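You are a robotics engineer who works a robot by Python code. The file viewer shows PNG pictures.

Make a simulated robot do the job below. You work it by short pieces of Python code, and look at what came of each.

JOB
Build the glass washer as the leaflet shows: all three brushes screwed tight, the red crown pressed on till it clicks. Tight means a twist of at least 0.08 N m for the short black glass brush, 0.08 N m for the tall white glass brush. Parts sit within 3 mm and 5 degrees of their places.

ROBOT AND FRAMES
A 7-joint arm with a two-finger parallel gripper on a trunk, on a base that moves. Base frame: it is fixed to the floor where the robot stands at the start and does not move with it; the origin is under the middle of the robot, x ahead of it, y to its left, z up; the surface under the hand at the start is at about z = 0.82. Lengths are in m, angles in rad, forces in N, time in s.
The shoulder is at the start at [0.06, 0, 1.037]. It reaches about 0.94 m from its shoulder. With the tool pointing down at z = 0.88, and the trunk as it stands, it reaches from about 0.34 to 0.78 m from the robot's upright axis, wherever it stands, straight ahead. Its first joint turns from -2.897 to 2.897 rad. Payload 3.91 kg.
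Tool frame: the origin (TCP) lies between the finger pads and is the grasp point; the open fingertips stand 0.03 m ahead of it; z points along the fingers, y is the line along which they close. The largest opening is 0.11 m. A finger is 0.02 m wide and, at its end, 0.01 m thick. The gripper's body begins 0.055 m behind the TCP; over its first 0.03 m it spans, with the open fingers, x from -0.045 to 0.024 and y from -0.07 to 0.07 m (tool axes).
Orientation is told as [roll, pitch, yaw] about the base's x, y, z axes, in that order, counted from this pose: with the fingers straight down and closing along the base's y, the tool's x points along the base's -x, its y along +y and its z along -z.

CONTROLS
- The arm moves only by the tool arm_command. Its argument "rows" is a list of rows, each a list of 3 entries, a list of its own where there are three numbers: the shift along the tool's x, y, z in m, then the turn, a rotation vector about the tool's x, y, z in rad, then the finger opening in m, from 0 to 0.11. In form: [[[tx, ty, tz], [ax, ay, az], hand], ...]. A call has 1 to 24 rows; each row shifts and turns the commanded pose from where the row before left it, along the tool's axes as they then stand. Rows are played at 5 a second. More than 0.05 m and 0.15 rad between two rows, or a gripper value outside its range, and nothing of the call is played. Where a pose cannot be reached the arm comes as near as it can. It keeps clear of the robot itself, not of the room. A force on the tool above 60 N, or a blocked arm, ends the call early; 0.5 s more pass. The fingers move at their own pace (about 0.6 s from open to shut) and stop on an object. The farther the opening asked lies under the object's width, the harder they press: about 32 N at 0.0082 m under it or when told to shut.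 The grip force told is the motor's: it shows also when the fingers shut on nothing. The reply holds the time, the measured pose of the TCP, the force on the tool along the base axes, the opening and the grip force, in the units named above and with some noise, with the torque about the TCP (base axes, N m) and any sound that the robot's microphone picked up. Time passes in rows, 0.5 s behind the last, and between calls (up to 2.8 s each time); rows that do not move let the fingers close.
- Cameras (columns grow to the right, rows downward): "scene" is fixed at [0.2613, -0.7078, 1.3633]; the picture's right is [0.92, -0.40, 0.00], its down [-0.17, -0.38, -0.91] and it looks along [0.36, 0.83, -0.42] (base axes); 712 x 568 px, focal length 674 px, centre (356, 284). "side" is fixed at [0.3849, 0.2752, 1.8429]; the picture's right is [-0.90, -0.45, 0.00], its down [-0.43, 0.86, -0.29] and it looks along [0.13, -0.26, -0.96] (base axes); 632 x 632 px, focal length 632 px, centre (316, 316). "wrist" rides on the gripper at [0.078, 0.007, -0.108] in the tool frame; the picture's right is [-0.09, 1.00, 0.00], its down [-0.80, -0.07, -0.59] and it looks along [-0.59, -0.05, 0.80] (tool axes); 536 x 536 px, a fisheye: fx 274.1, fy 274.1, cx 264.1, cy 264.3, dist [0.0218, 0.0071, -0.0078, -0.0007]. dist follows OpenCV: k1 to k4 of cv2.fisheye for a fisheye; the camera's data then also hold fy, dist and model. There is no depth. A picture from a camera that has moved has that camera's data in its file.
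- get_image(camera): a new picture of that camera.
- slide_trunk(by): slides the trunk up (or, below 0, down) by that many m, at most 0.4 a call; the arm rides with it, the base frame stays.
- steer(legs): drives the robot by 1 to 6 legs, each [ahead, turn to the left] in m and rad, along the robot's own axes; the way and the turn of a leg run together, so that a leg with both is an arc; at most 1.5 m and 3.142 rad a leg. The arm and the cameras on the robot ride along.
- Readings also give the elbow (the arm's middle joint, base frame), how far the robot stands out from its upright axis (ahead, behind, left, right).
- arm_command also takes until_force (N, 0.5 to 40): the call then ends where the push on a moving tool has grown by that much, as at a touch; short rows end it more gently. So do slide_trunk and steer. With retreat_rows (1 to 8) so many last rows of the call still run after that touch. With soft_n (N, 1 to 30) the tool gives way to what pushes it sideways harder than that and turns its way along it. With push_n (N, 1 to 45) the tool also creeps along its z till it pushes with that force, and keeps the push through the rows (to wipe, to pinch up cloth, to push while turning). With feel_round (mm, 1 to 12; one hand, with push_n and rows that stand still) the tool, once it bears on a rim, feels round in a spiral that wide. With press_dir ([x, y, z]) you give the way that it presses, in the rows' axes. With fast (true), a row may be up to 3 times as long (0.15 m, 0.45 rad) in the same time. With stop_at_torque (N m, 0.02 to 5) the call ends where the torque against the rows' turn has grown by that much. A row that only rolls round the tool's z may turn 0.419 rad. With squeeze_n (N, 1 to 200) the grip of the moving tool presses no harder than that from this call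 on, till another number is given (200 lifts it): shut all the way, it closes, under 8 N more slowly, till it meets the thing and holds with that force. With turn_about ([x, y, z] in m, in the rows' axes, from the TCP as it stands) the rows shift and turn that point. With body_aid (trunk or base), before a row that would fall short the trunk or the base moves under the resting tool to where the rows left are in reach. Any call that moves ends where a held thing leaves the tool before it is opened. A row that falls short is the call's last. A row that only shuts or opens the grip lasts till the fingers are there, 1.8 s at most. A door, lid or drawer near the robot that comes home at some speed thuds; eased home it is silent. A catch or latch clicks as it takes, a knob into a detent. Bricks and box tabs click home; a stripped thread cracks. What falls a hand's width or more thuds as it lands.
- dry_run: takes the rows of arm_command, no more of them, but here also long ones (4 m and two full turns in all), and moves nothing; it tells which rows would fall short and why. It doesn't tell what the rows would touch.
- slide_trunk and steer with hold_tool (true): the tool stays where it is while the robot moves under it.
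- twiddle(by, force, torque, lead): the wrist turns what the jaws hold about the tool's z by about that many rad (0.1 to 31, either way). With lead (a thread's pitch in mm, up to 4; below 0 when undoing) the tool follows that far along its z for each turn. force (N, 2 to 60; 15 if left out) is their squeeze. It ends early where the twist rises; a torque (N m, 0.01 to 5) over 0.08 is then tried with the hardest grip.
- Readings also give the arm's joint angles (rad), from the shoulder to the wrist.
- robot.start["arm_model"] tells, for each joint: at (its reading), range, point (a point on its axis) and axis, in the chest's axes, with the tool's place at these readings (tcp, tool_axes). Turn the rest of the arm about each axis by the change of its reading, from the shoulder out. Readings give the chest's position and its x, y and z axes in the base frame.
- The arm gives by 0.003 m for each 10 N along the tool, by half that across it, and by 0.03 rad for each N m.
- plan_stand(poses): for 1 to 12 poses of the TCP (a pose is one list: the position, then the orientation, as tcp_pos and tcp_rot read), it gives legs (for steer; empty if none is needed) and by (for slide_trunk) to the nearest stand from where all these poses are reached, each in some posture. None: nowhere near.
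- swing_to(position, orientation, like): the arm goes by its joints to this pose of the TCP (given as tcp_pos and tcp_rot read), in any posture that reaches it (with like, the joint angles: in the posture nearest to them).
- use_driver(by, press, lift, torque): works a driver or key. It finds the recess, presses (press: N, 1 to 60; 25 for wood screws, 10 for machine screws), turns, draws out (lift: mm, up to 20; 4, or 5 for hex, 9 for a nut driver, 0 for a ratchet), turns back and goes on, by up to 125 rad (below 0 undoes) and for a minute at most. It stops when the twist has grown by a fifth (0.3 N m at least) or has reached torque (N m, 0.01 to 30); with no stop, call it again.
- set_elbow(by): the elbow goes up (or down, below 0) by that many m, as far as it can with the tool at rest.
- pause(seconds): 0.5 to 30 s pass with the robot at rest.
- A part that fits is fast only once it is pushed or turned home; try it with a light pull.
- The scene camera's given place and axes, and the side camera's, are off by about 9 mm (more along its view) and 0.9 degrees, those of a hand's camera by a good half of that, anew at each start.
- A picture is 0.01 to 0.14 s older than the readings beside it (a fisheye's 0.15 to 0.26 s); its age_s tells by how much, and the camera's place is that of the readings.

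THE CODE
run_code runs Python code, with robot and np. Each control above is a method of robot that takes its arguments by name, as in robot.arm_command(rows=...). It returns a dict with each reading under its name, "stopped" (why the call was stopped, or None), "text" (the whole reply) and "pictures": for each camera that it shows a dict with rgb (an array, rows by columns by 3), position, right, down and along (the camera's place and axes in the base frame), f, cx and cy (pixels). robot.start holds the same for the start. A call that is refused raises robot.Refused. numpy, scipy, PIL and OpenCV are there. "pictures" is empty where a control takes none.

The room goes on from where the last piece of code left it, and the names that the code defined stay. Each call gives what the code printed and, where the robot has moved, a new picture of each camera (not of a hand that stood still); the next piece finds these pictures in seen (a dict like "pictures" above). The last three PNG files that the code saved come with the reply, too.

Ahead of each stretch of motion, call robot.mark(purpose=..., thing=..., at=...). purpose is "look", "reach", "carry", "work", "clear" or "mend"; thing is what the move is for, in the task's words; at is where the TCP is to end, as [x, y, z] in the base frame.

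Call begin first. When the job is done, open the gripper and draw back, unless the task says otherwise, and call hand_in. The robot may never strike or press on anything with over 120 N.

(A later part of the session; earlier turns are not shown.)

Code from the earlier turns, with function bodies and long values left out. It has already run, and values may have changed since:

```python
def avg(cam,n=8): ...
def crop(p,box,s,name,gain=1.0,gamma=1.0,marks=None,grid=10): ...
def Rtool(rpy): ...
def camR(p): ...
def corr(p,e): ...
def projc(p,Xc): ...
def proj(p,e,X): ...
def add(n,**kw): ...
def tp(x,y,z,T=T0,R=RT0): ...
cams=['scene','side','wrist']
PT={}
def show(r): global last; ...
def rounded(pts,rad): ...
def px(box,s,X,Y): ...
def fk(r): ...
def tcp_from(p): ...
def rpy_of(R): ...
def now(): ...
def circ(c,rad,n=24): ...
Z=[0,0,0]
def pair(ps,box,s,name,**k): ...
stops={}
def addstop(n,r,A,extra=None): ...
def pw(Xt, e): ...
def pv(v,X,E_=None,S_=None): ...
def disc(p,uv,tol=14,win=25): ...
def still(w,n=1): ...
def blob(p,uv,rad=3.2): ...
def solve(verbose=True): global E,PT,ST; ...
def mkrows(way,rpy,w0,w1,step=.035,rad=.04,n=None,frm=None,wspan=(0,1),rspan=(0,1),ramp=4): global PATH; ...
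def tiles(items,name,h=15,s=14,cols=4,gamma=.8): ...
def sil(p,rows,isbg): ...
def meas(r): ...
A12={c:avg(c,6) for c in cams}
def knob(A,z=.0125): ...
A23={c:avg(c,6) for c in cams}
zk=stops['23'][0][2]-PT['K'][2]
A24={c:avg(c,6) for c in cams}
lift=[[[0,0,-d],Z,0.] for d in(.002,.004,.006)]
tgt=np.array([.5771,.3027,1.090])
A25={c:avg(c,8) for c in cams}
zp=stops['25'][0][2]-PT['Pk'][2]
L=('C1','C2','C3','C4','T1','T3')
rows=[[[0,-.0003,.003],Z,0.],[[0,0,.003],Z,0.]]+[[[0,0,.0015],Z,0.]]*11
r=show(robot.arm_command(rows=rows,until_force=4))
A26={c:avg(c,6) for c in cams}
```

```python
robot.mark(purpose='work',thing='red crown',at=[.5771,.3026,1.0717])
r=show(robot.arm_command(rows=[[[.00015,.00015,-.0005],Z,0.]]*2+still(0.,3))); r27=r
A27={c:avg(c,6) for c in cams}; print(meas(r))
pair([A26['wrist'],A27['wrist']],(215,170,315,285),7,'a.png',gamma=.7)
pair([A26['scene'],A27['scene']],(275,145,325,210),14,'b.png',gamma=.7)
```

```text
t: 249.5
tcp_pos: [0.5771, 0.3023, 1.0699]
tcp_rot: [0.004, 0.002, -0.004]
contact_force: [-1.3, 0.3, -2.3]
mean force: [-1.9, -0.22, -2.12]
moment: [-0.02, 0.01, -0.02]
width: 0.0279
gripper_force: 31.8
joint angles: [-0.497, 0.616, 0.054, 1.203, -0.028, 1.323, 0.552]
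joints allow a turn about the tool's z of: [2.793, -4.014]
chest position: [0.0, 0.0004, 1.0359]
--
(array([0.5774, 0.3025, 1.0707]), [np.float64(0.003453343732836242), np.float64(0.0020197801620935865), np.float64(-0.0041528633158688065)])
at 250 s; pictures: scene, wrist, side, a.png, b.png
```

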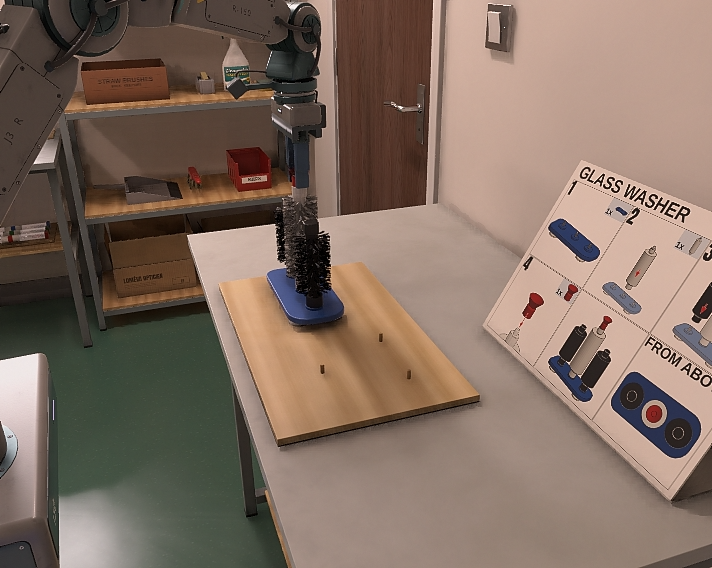

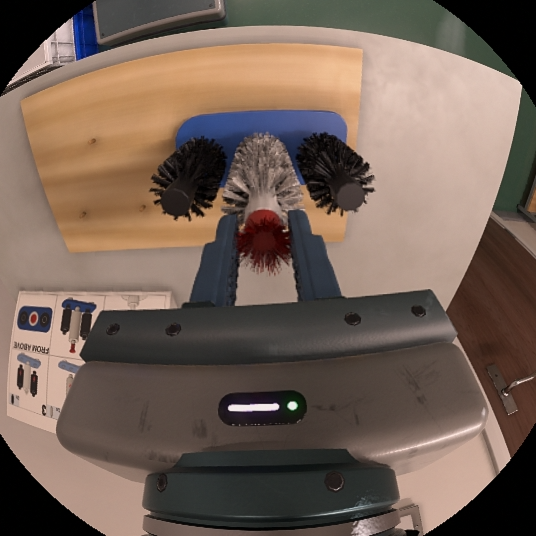

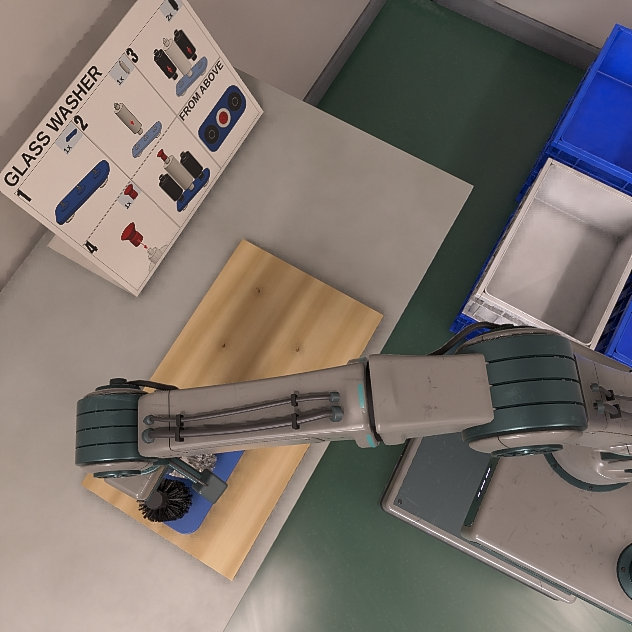

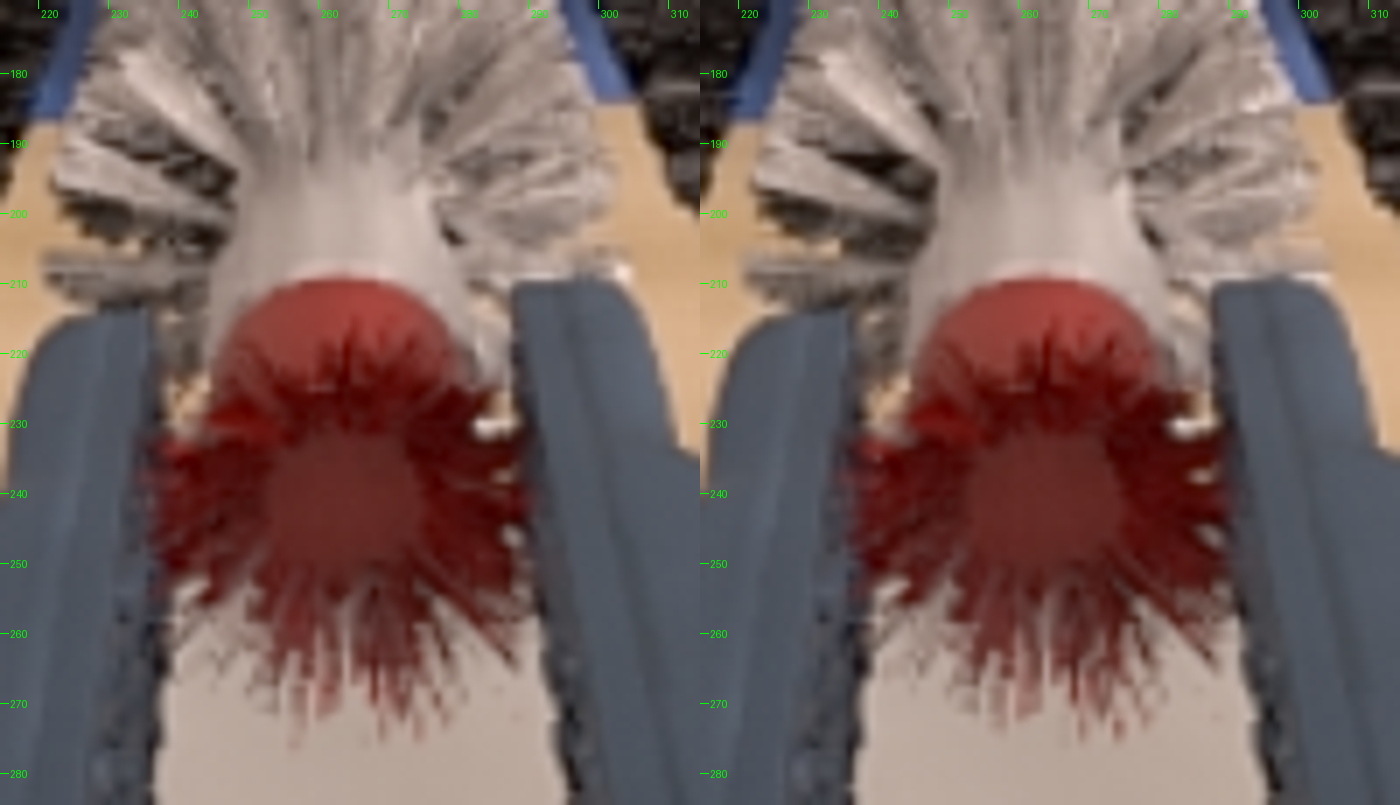

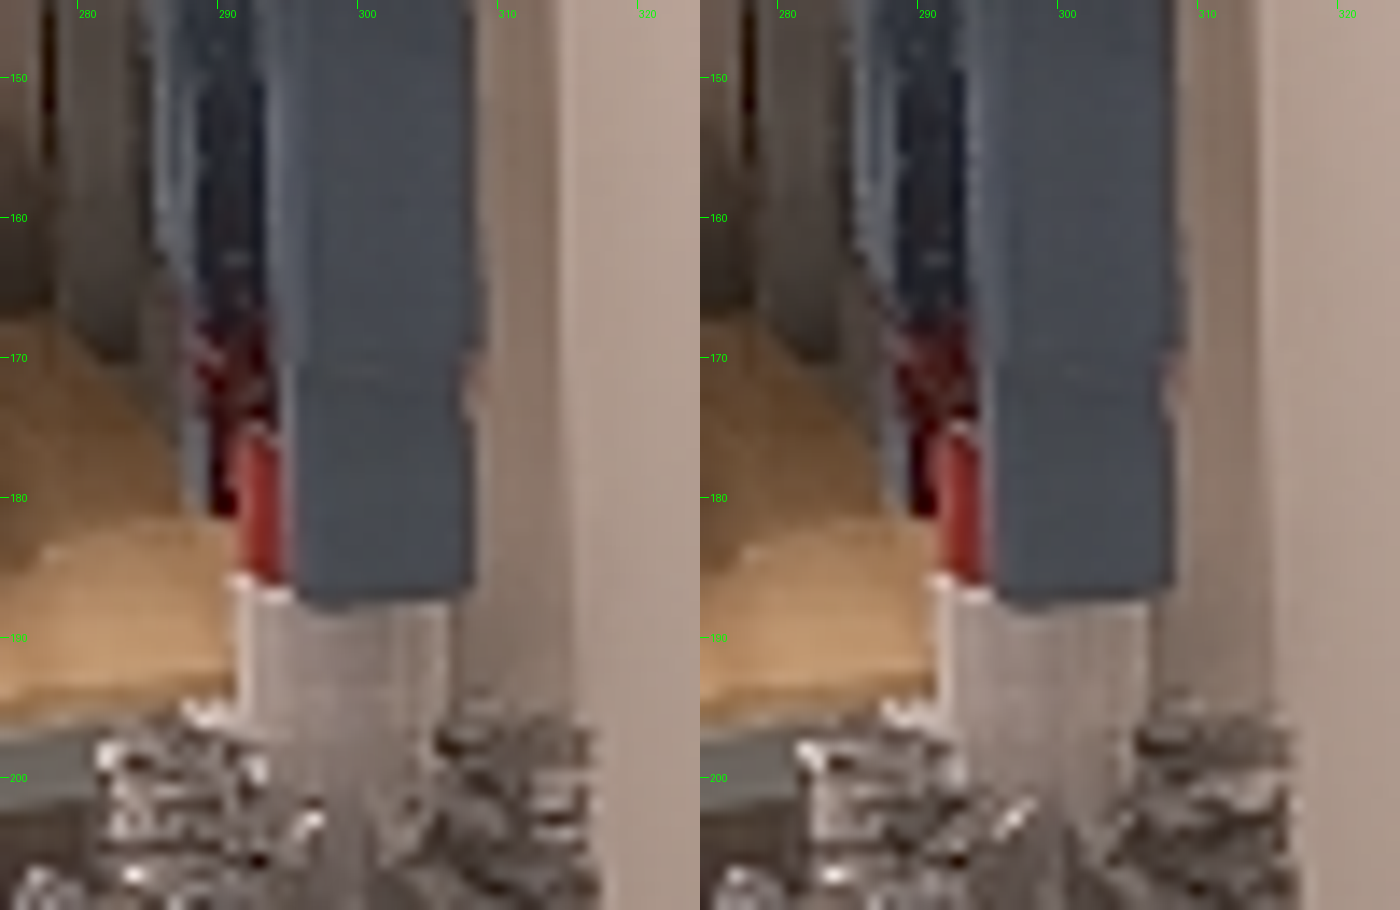

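```python
tgt=np.array([.52,.17,1.17])
robot.mark(purpose='clear',thing='red crown',at=tgt.tolist())
r=show(robot.arm_command(rows=still(.065,1)))
assert r['width']>.05
CMD=(np.array([.5772,.3026,1.0715]),[0,0,0])
rows=mkrows([[.5772,.3026,1.16],tgt],[0,0,0],.065,.065,rad=.045,ramp=3)
r=show(robot.arm_command(rows=rows+still(.065,2)))
A28={c:avg(c,8) for c in cams}; addstop('28',r,A28)
Kt=PT['Pk']+[.0004,0,-.0112+.0186]
M=np.r_[circ(PT['T1'],.0112,12),circ(PT['T3'],.0112,12),circ(Kt,.007,12)]
crop(A28['scene'],(250,150,360,335),7,'a.png',gamma=.7,marks=pv('scene0',np.r_[circ(PT['T1'],.0112,12),circ(Kt-[0,0,.0186],.0105,12)]))
pair([A12['side'],A28['side']],(130,385,270,545),5,'b.png',gamma=.7,marks=pv('side0',M))
crop(A28['wrist'],(280,140,450,260),8,'c.png',gamma=.7,marks=pv('w28',M))
```

```text
t: 250.1
tcp_pos: [0.5786, 0.3022, 1.0718]
tcp_rot: [0.004, 0.002, -0.006]
contact_force: [-0.2, -0.1, 0.1]
mean force: [-0.82, 0.27, -0.78]
moment: [0.03, 0.01, 0.02]
width: 0.0649
gripper_force: 0.1
joint angles: [-0.496, 0.618, 0.054, 1.196, -0.03, 1.328, 0.552]
joints allow a turn about the tool's z of: [2.793, -4.014]
chest position: [0.0001, 0.0003, 1.036]
--
t: 252.6
tcp_pos: [0.5206, 0.1699, 1.1707]
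tcp_rot: [0.004, 0.002, -0.004]
contact_force: [0.8, 0.1, 0.3]
mean force: [0.13, 0.07, 0.01]
moment: [0.0, 0.03, -0.03]
width: 0.0649
gripper_force: 0.2
joint angles: [-0.335, 0.274, 0.021, 1.454, -0.002, 1.414, 0.361]
joints allow a turn about the tool's z of: [2.793, -3.491]
chest position: [0.0001, 0.0002, 1.0359]
--
stop 28 [0.5205 0.1698 1.1699] [ 0.0033  0.0019 -0.0034]
at 253 s; pictures: scene, wrist, side, a.png, b.png, c.png
```

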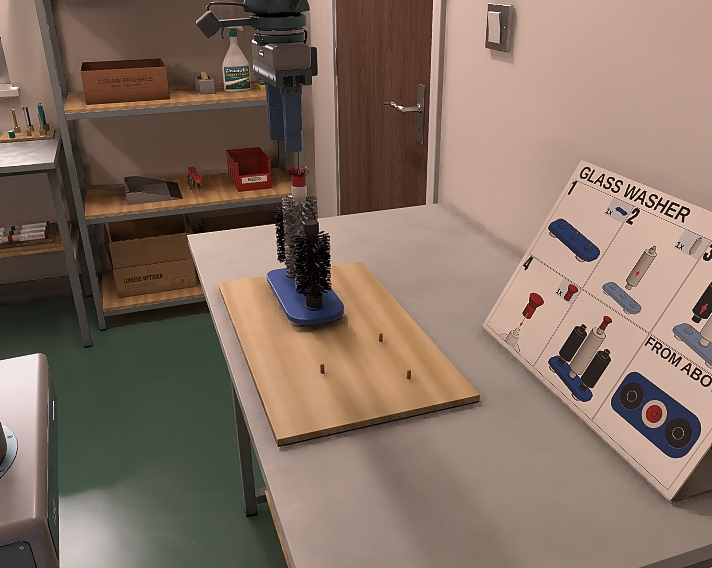

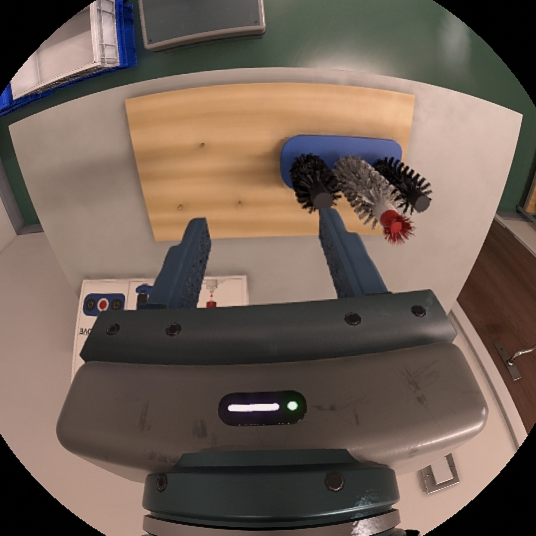

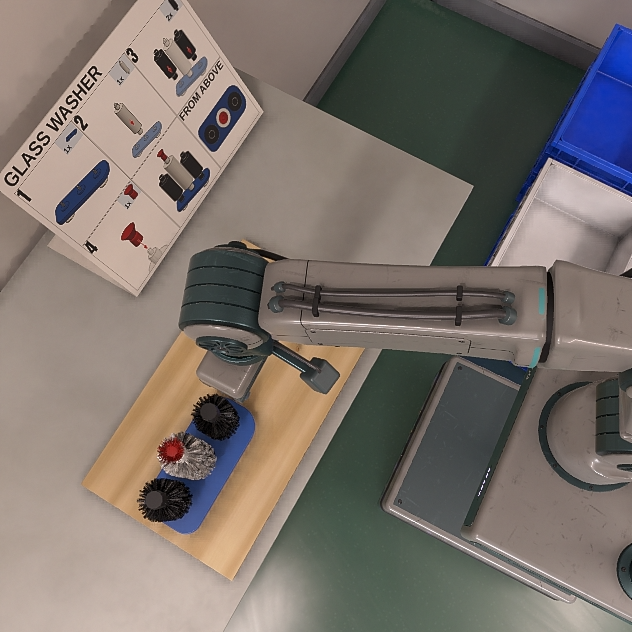

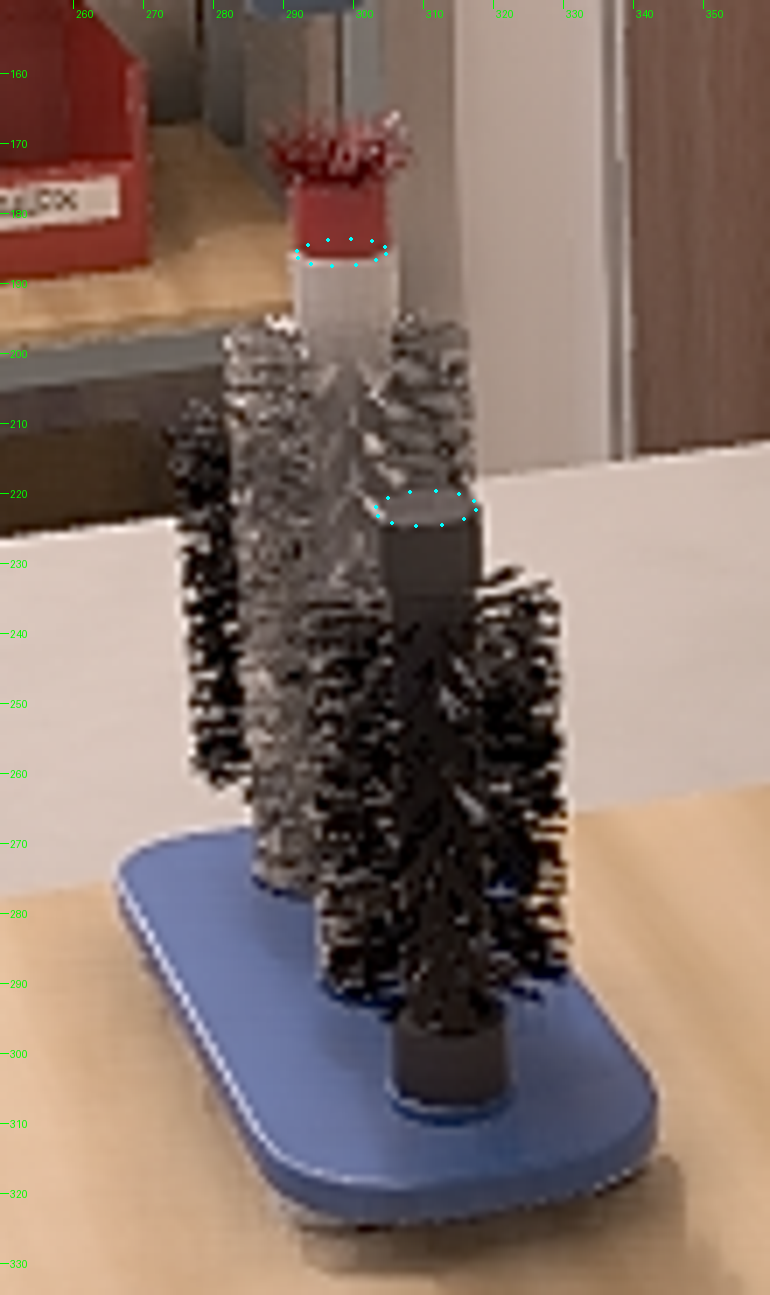

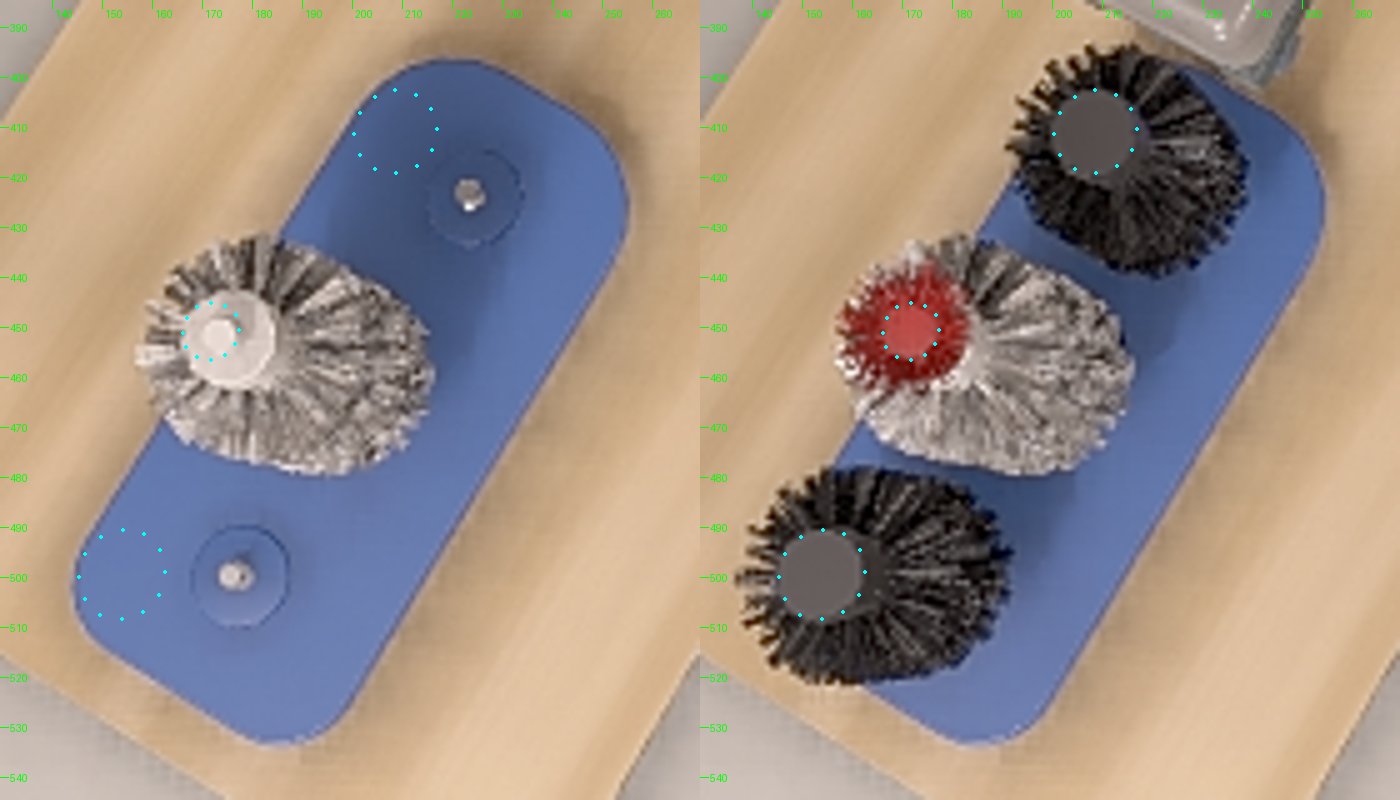

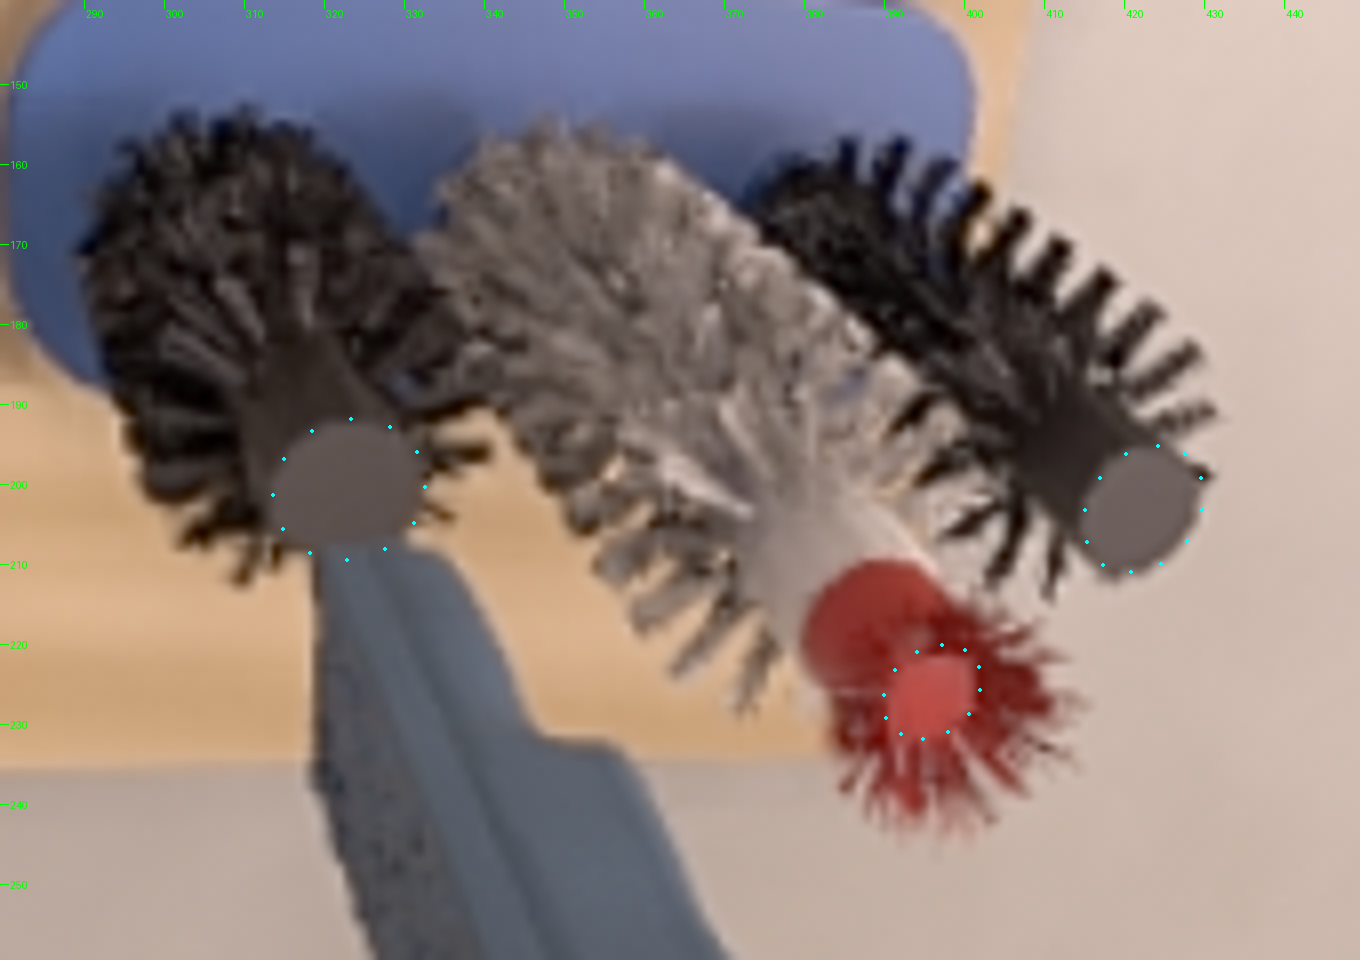

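Request:
hand_in()

```text
Handed in.
```

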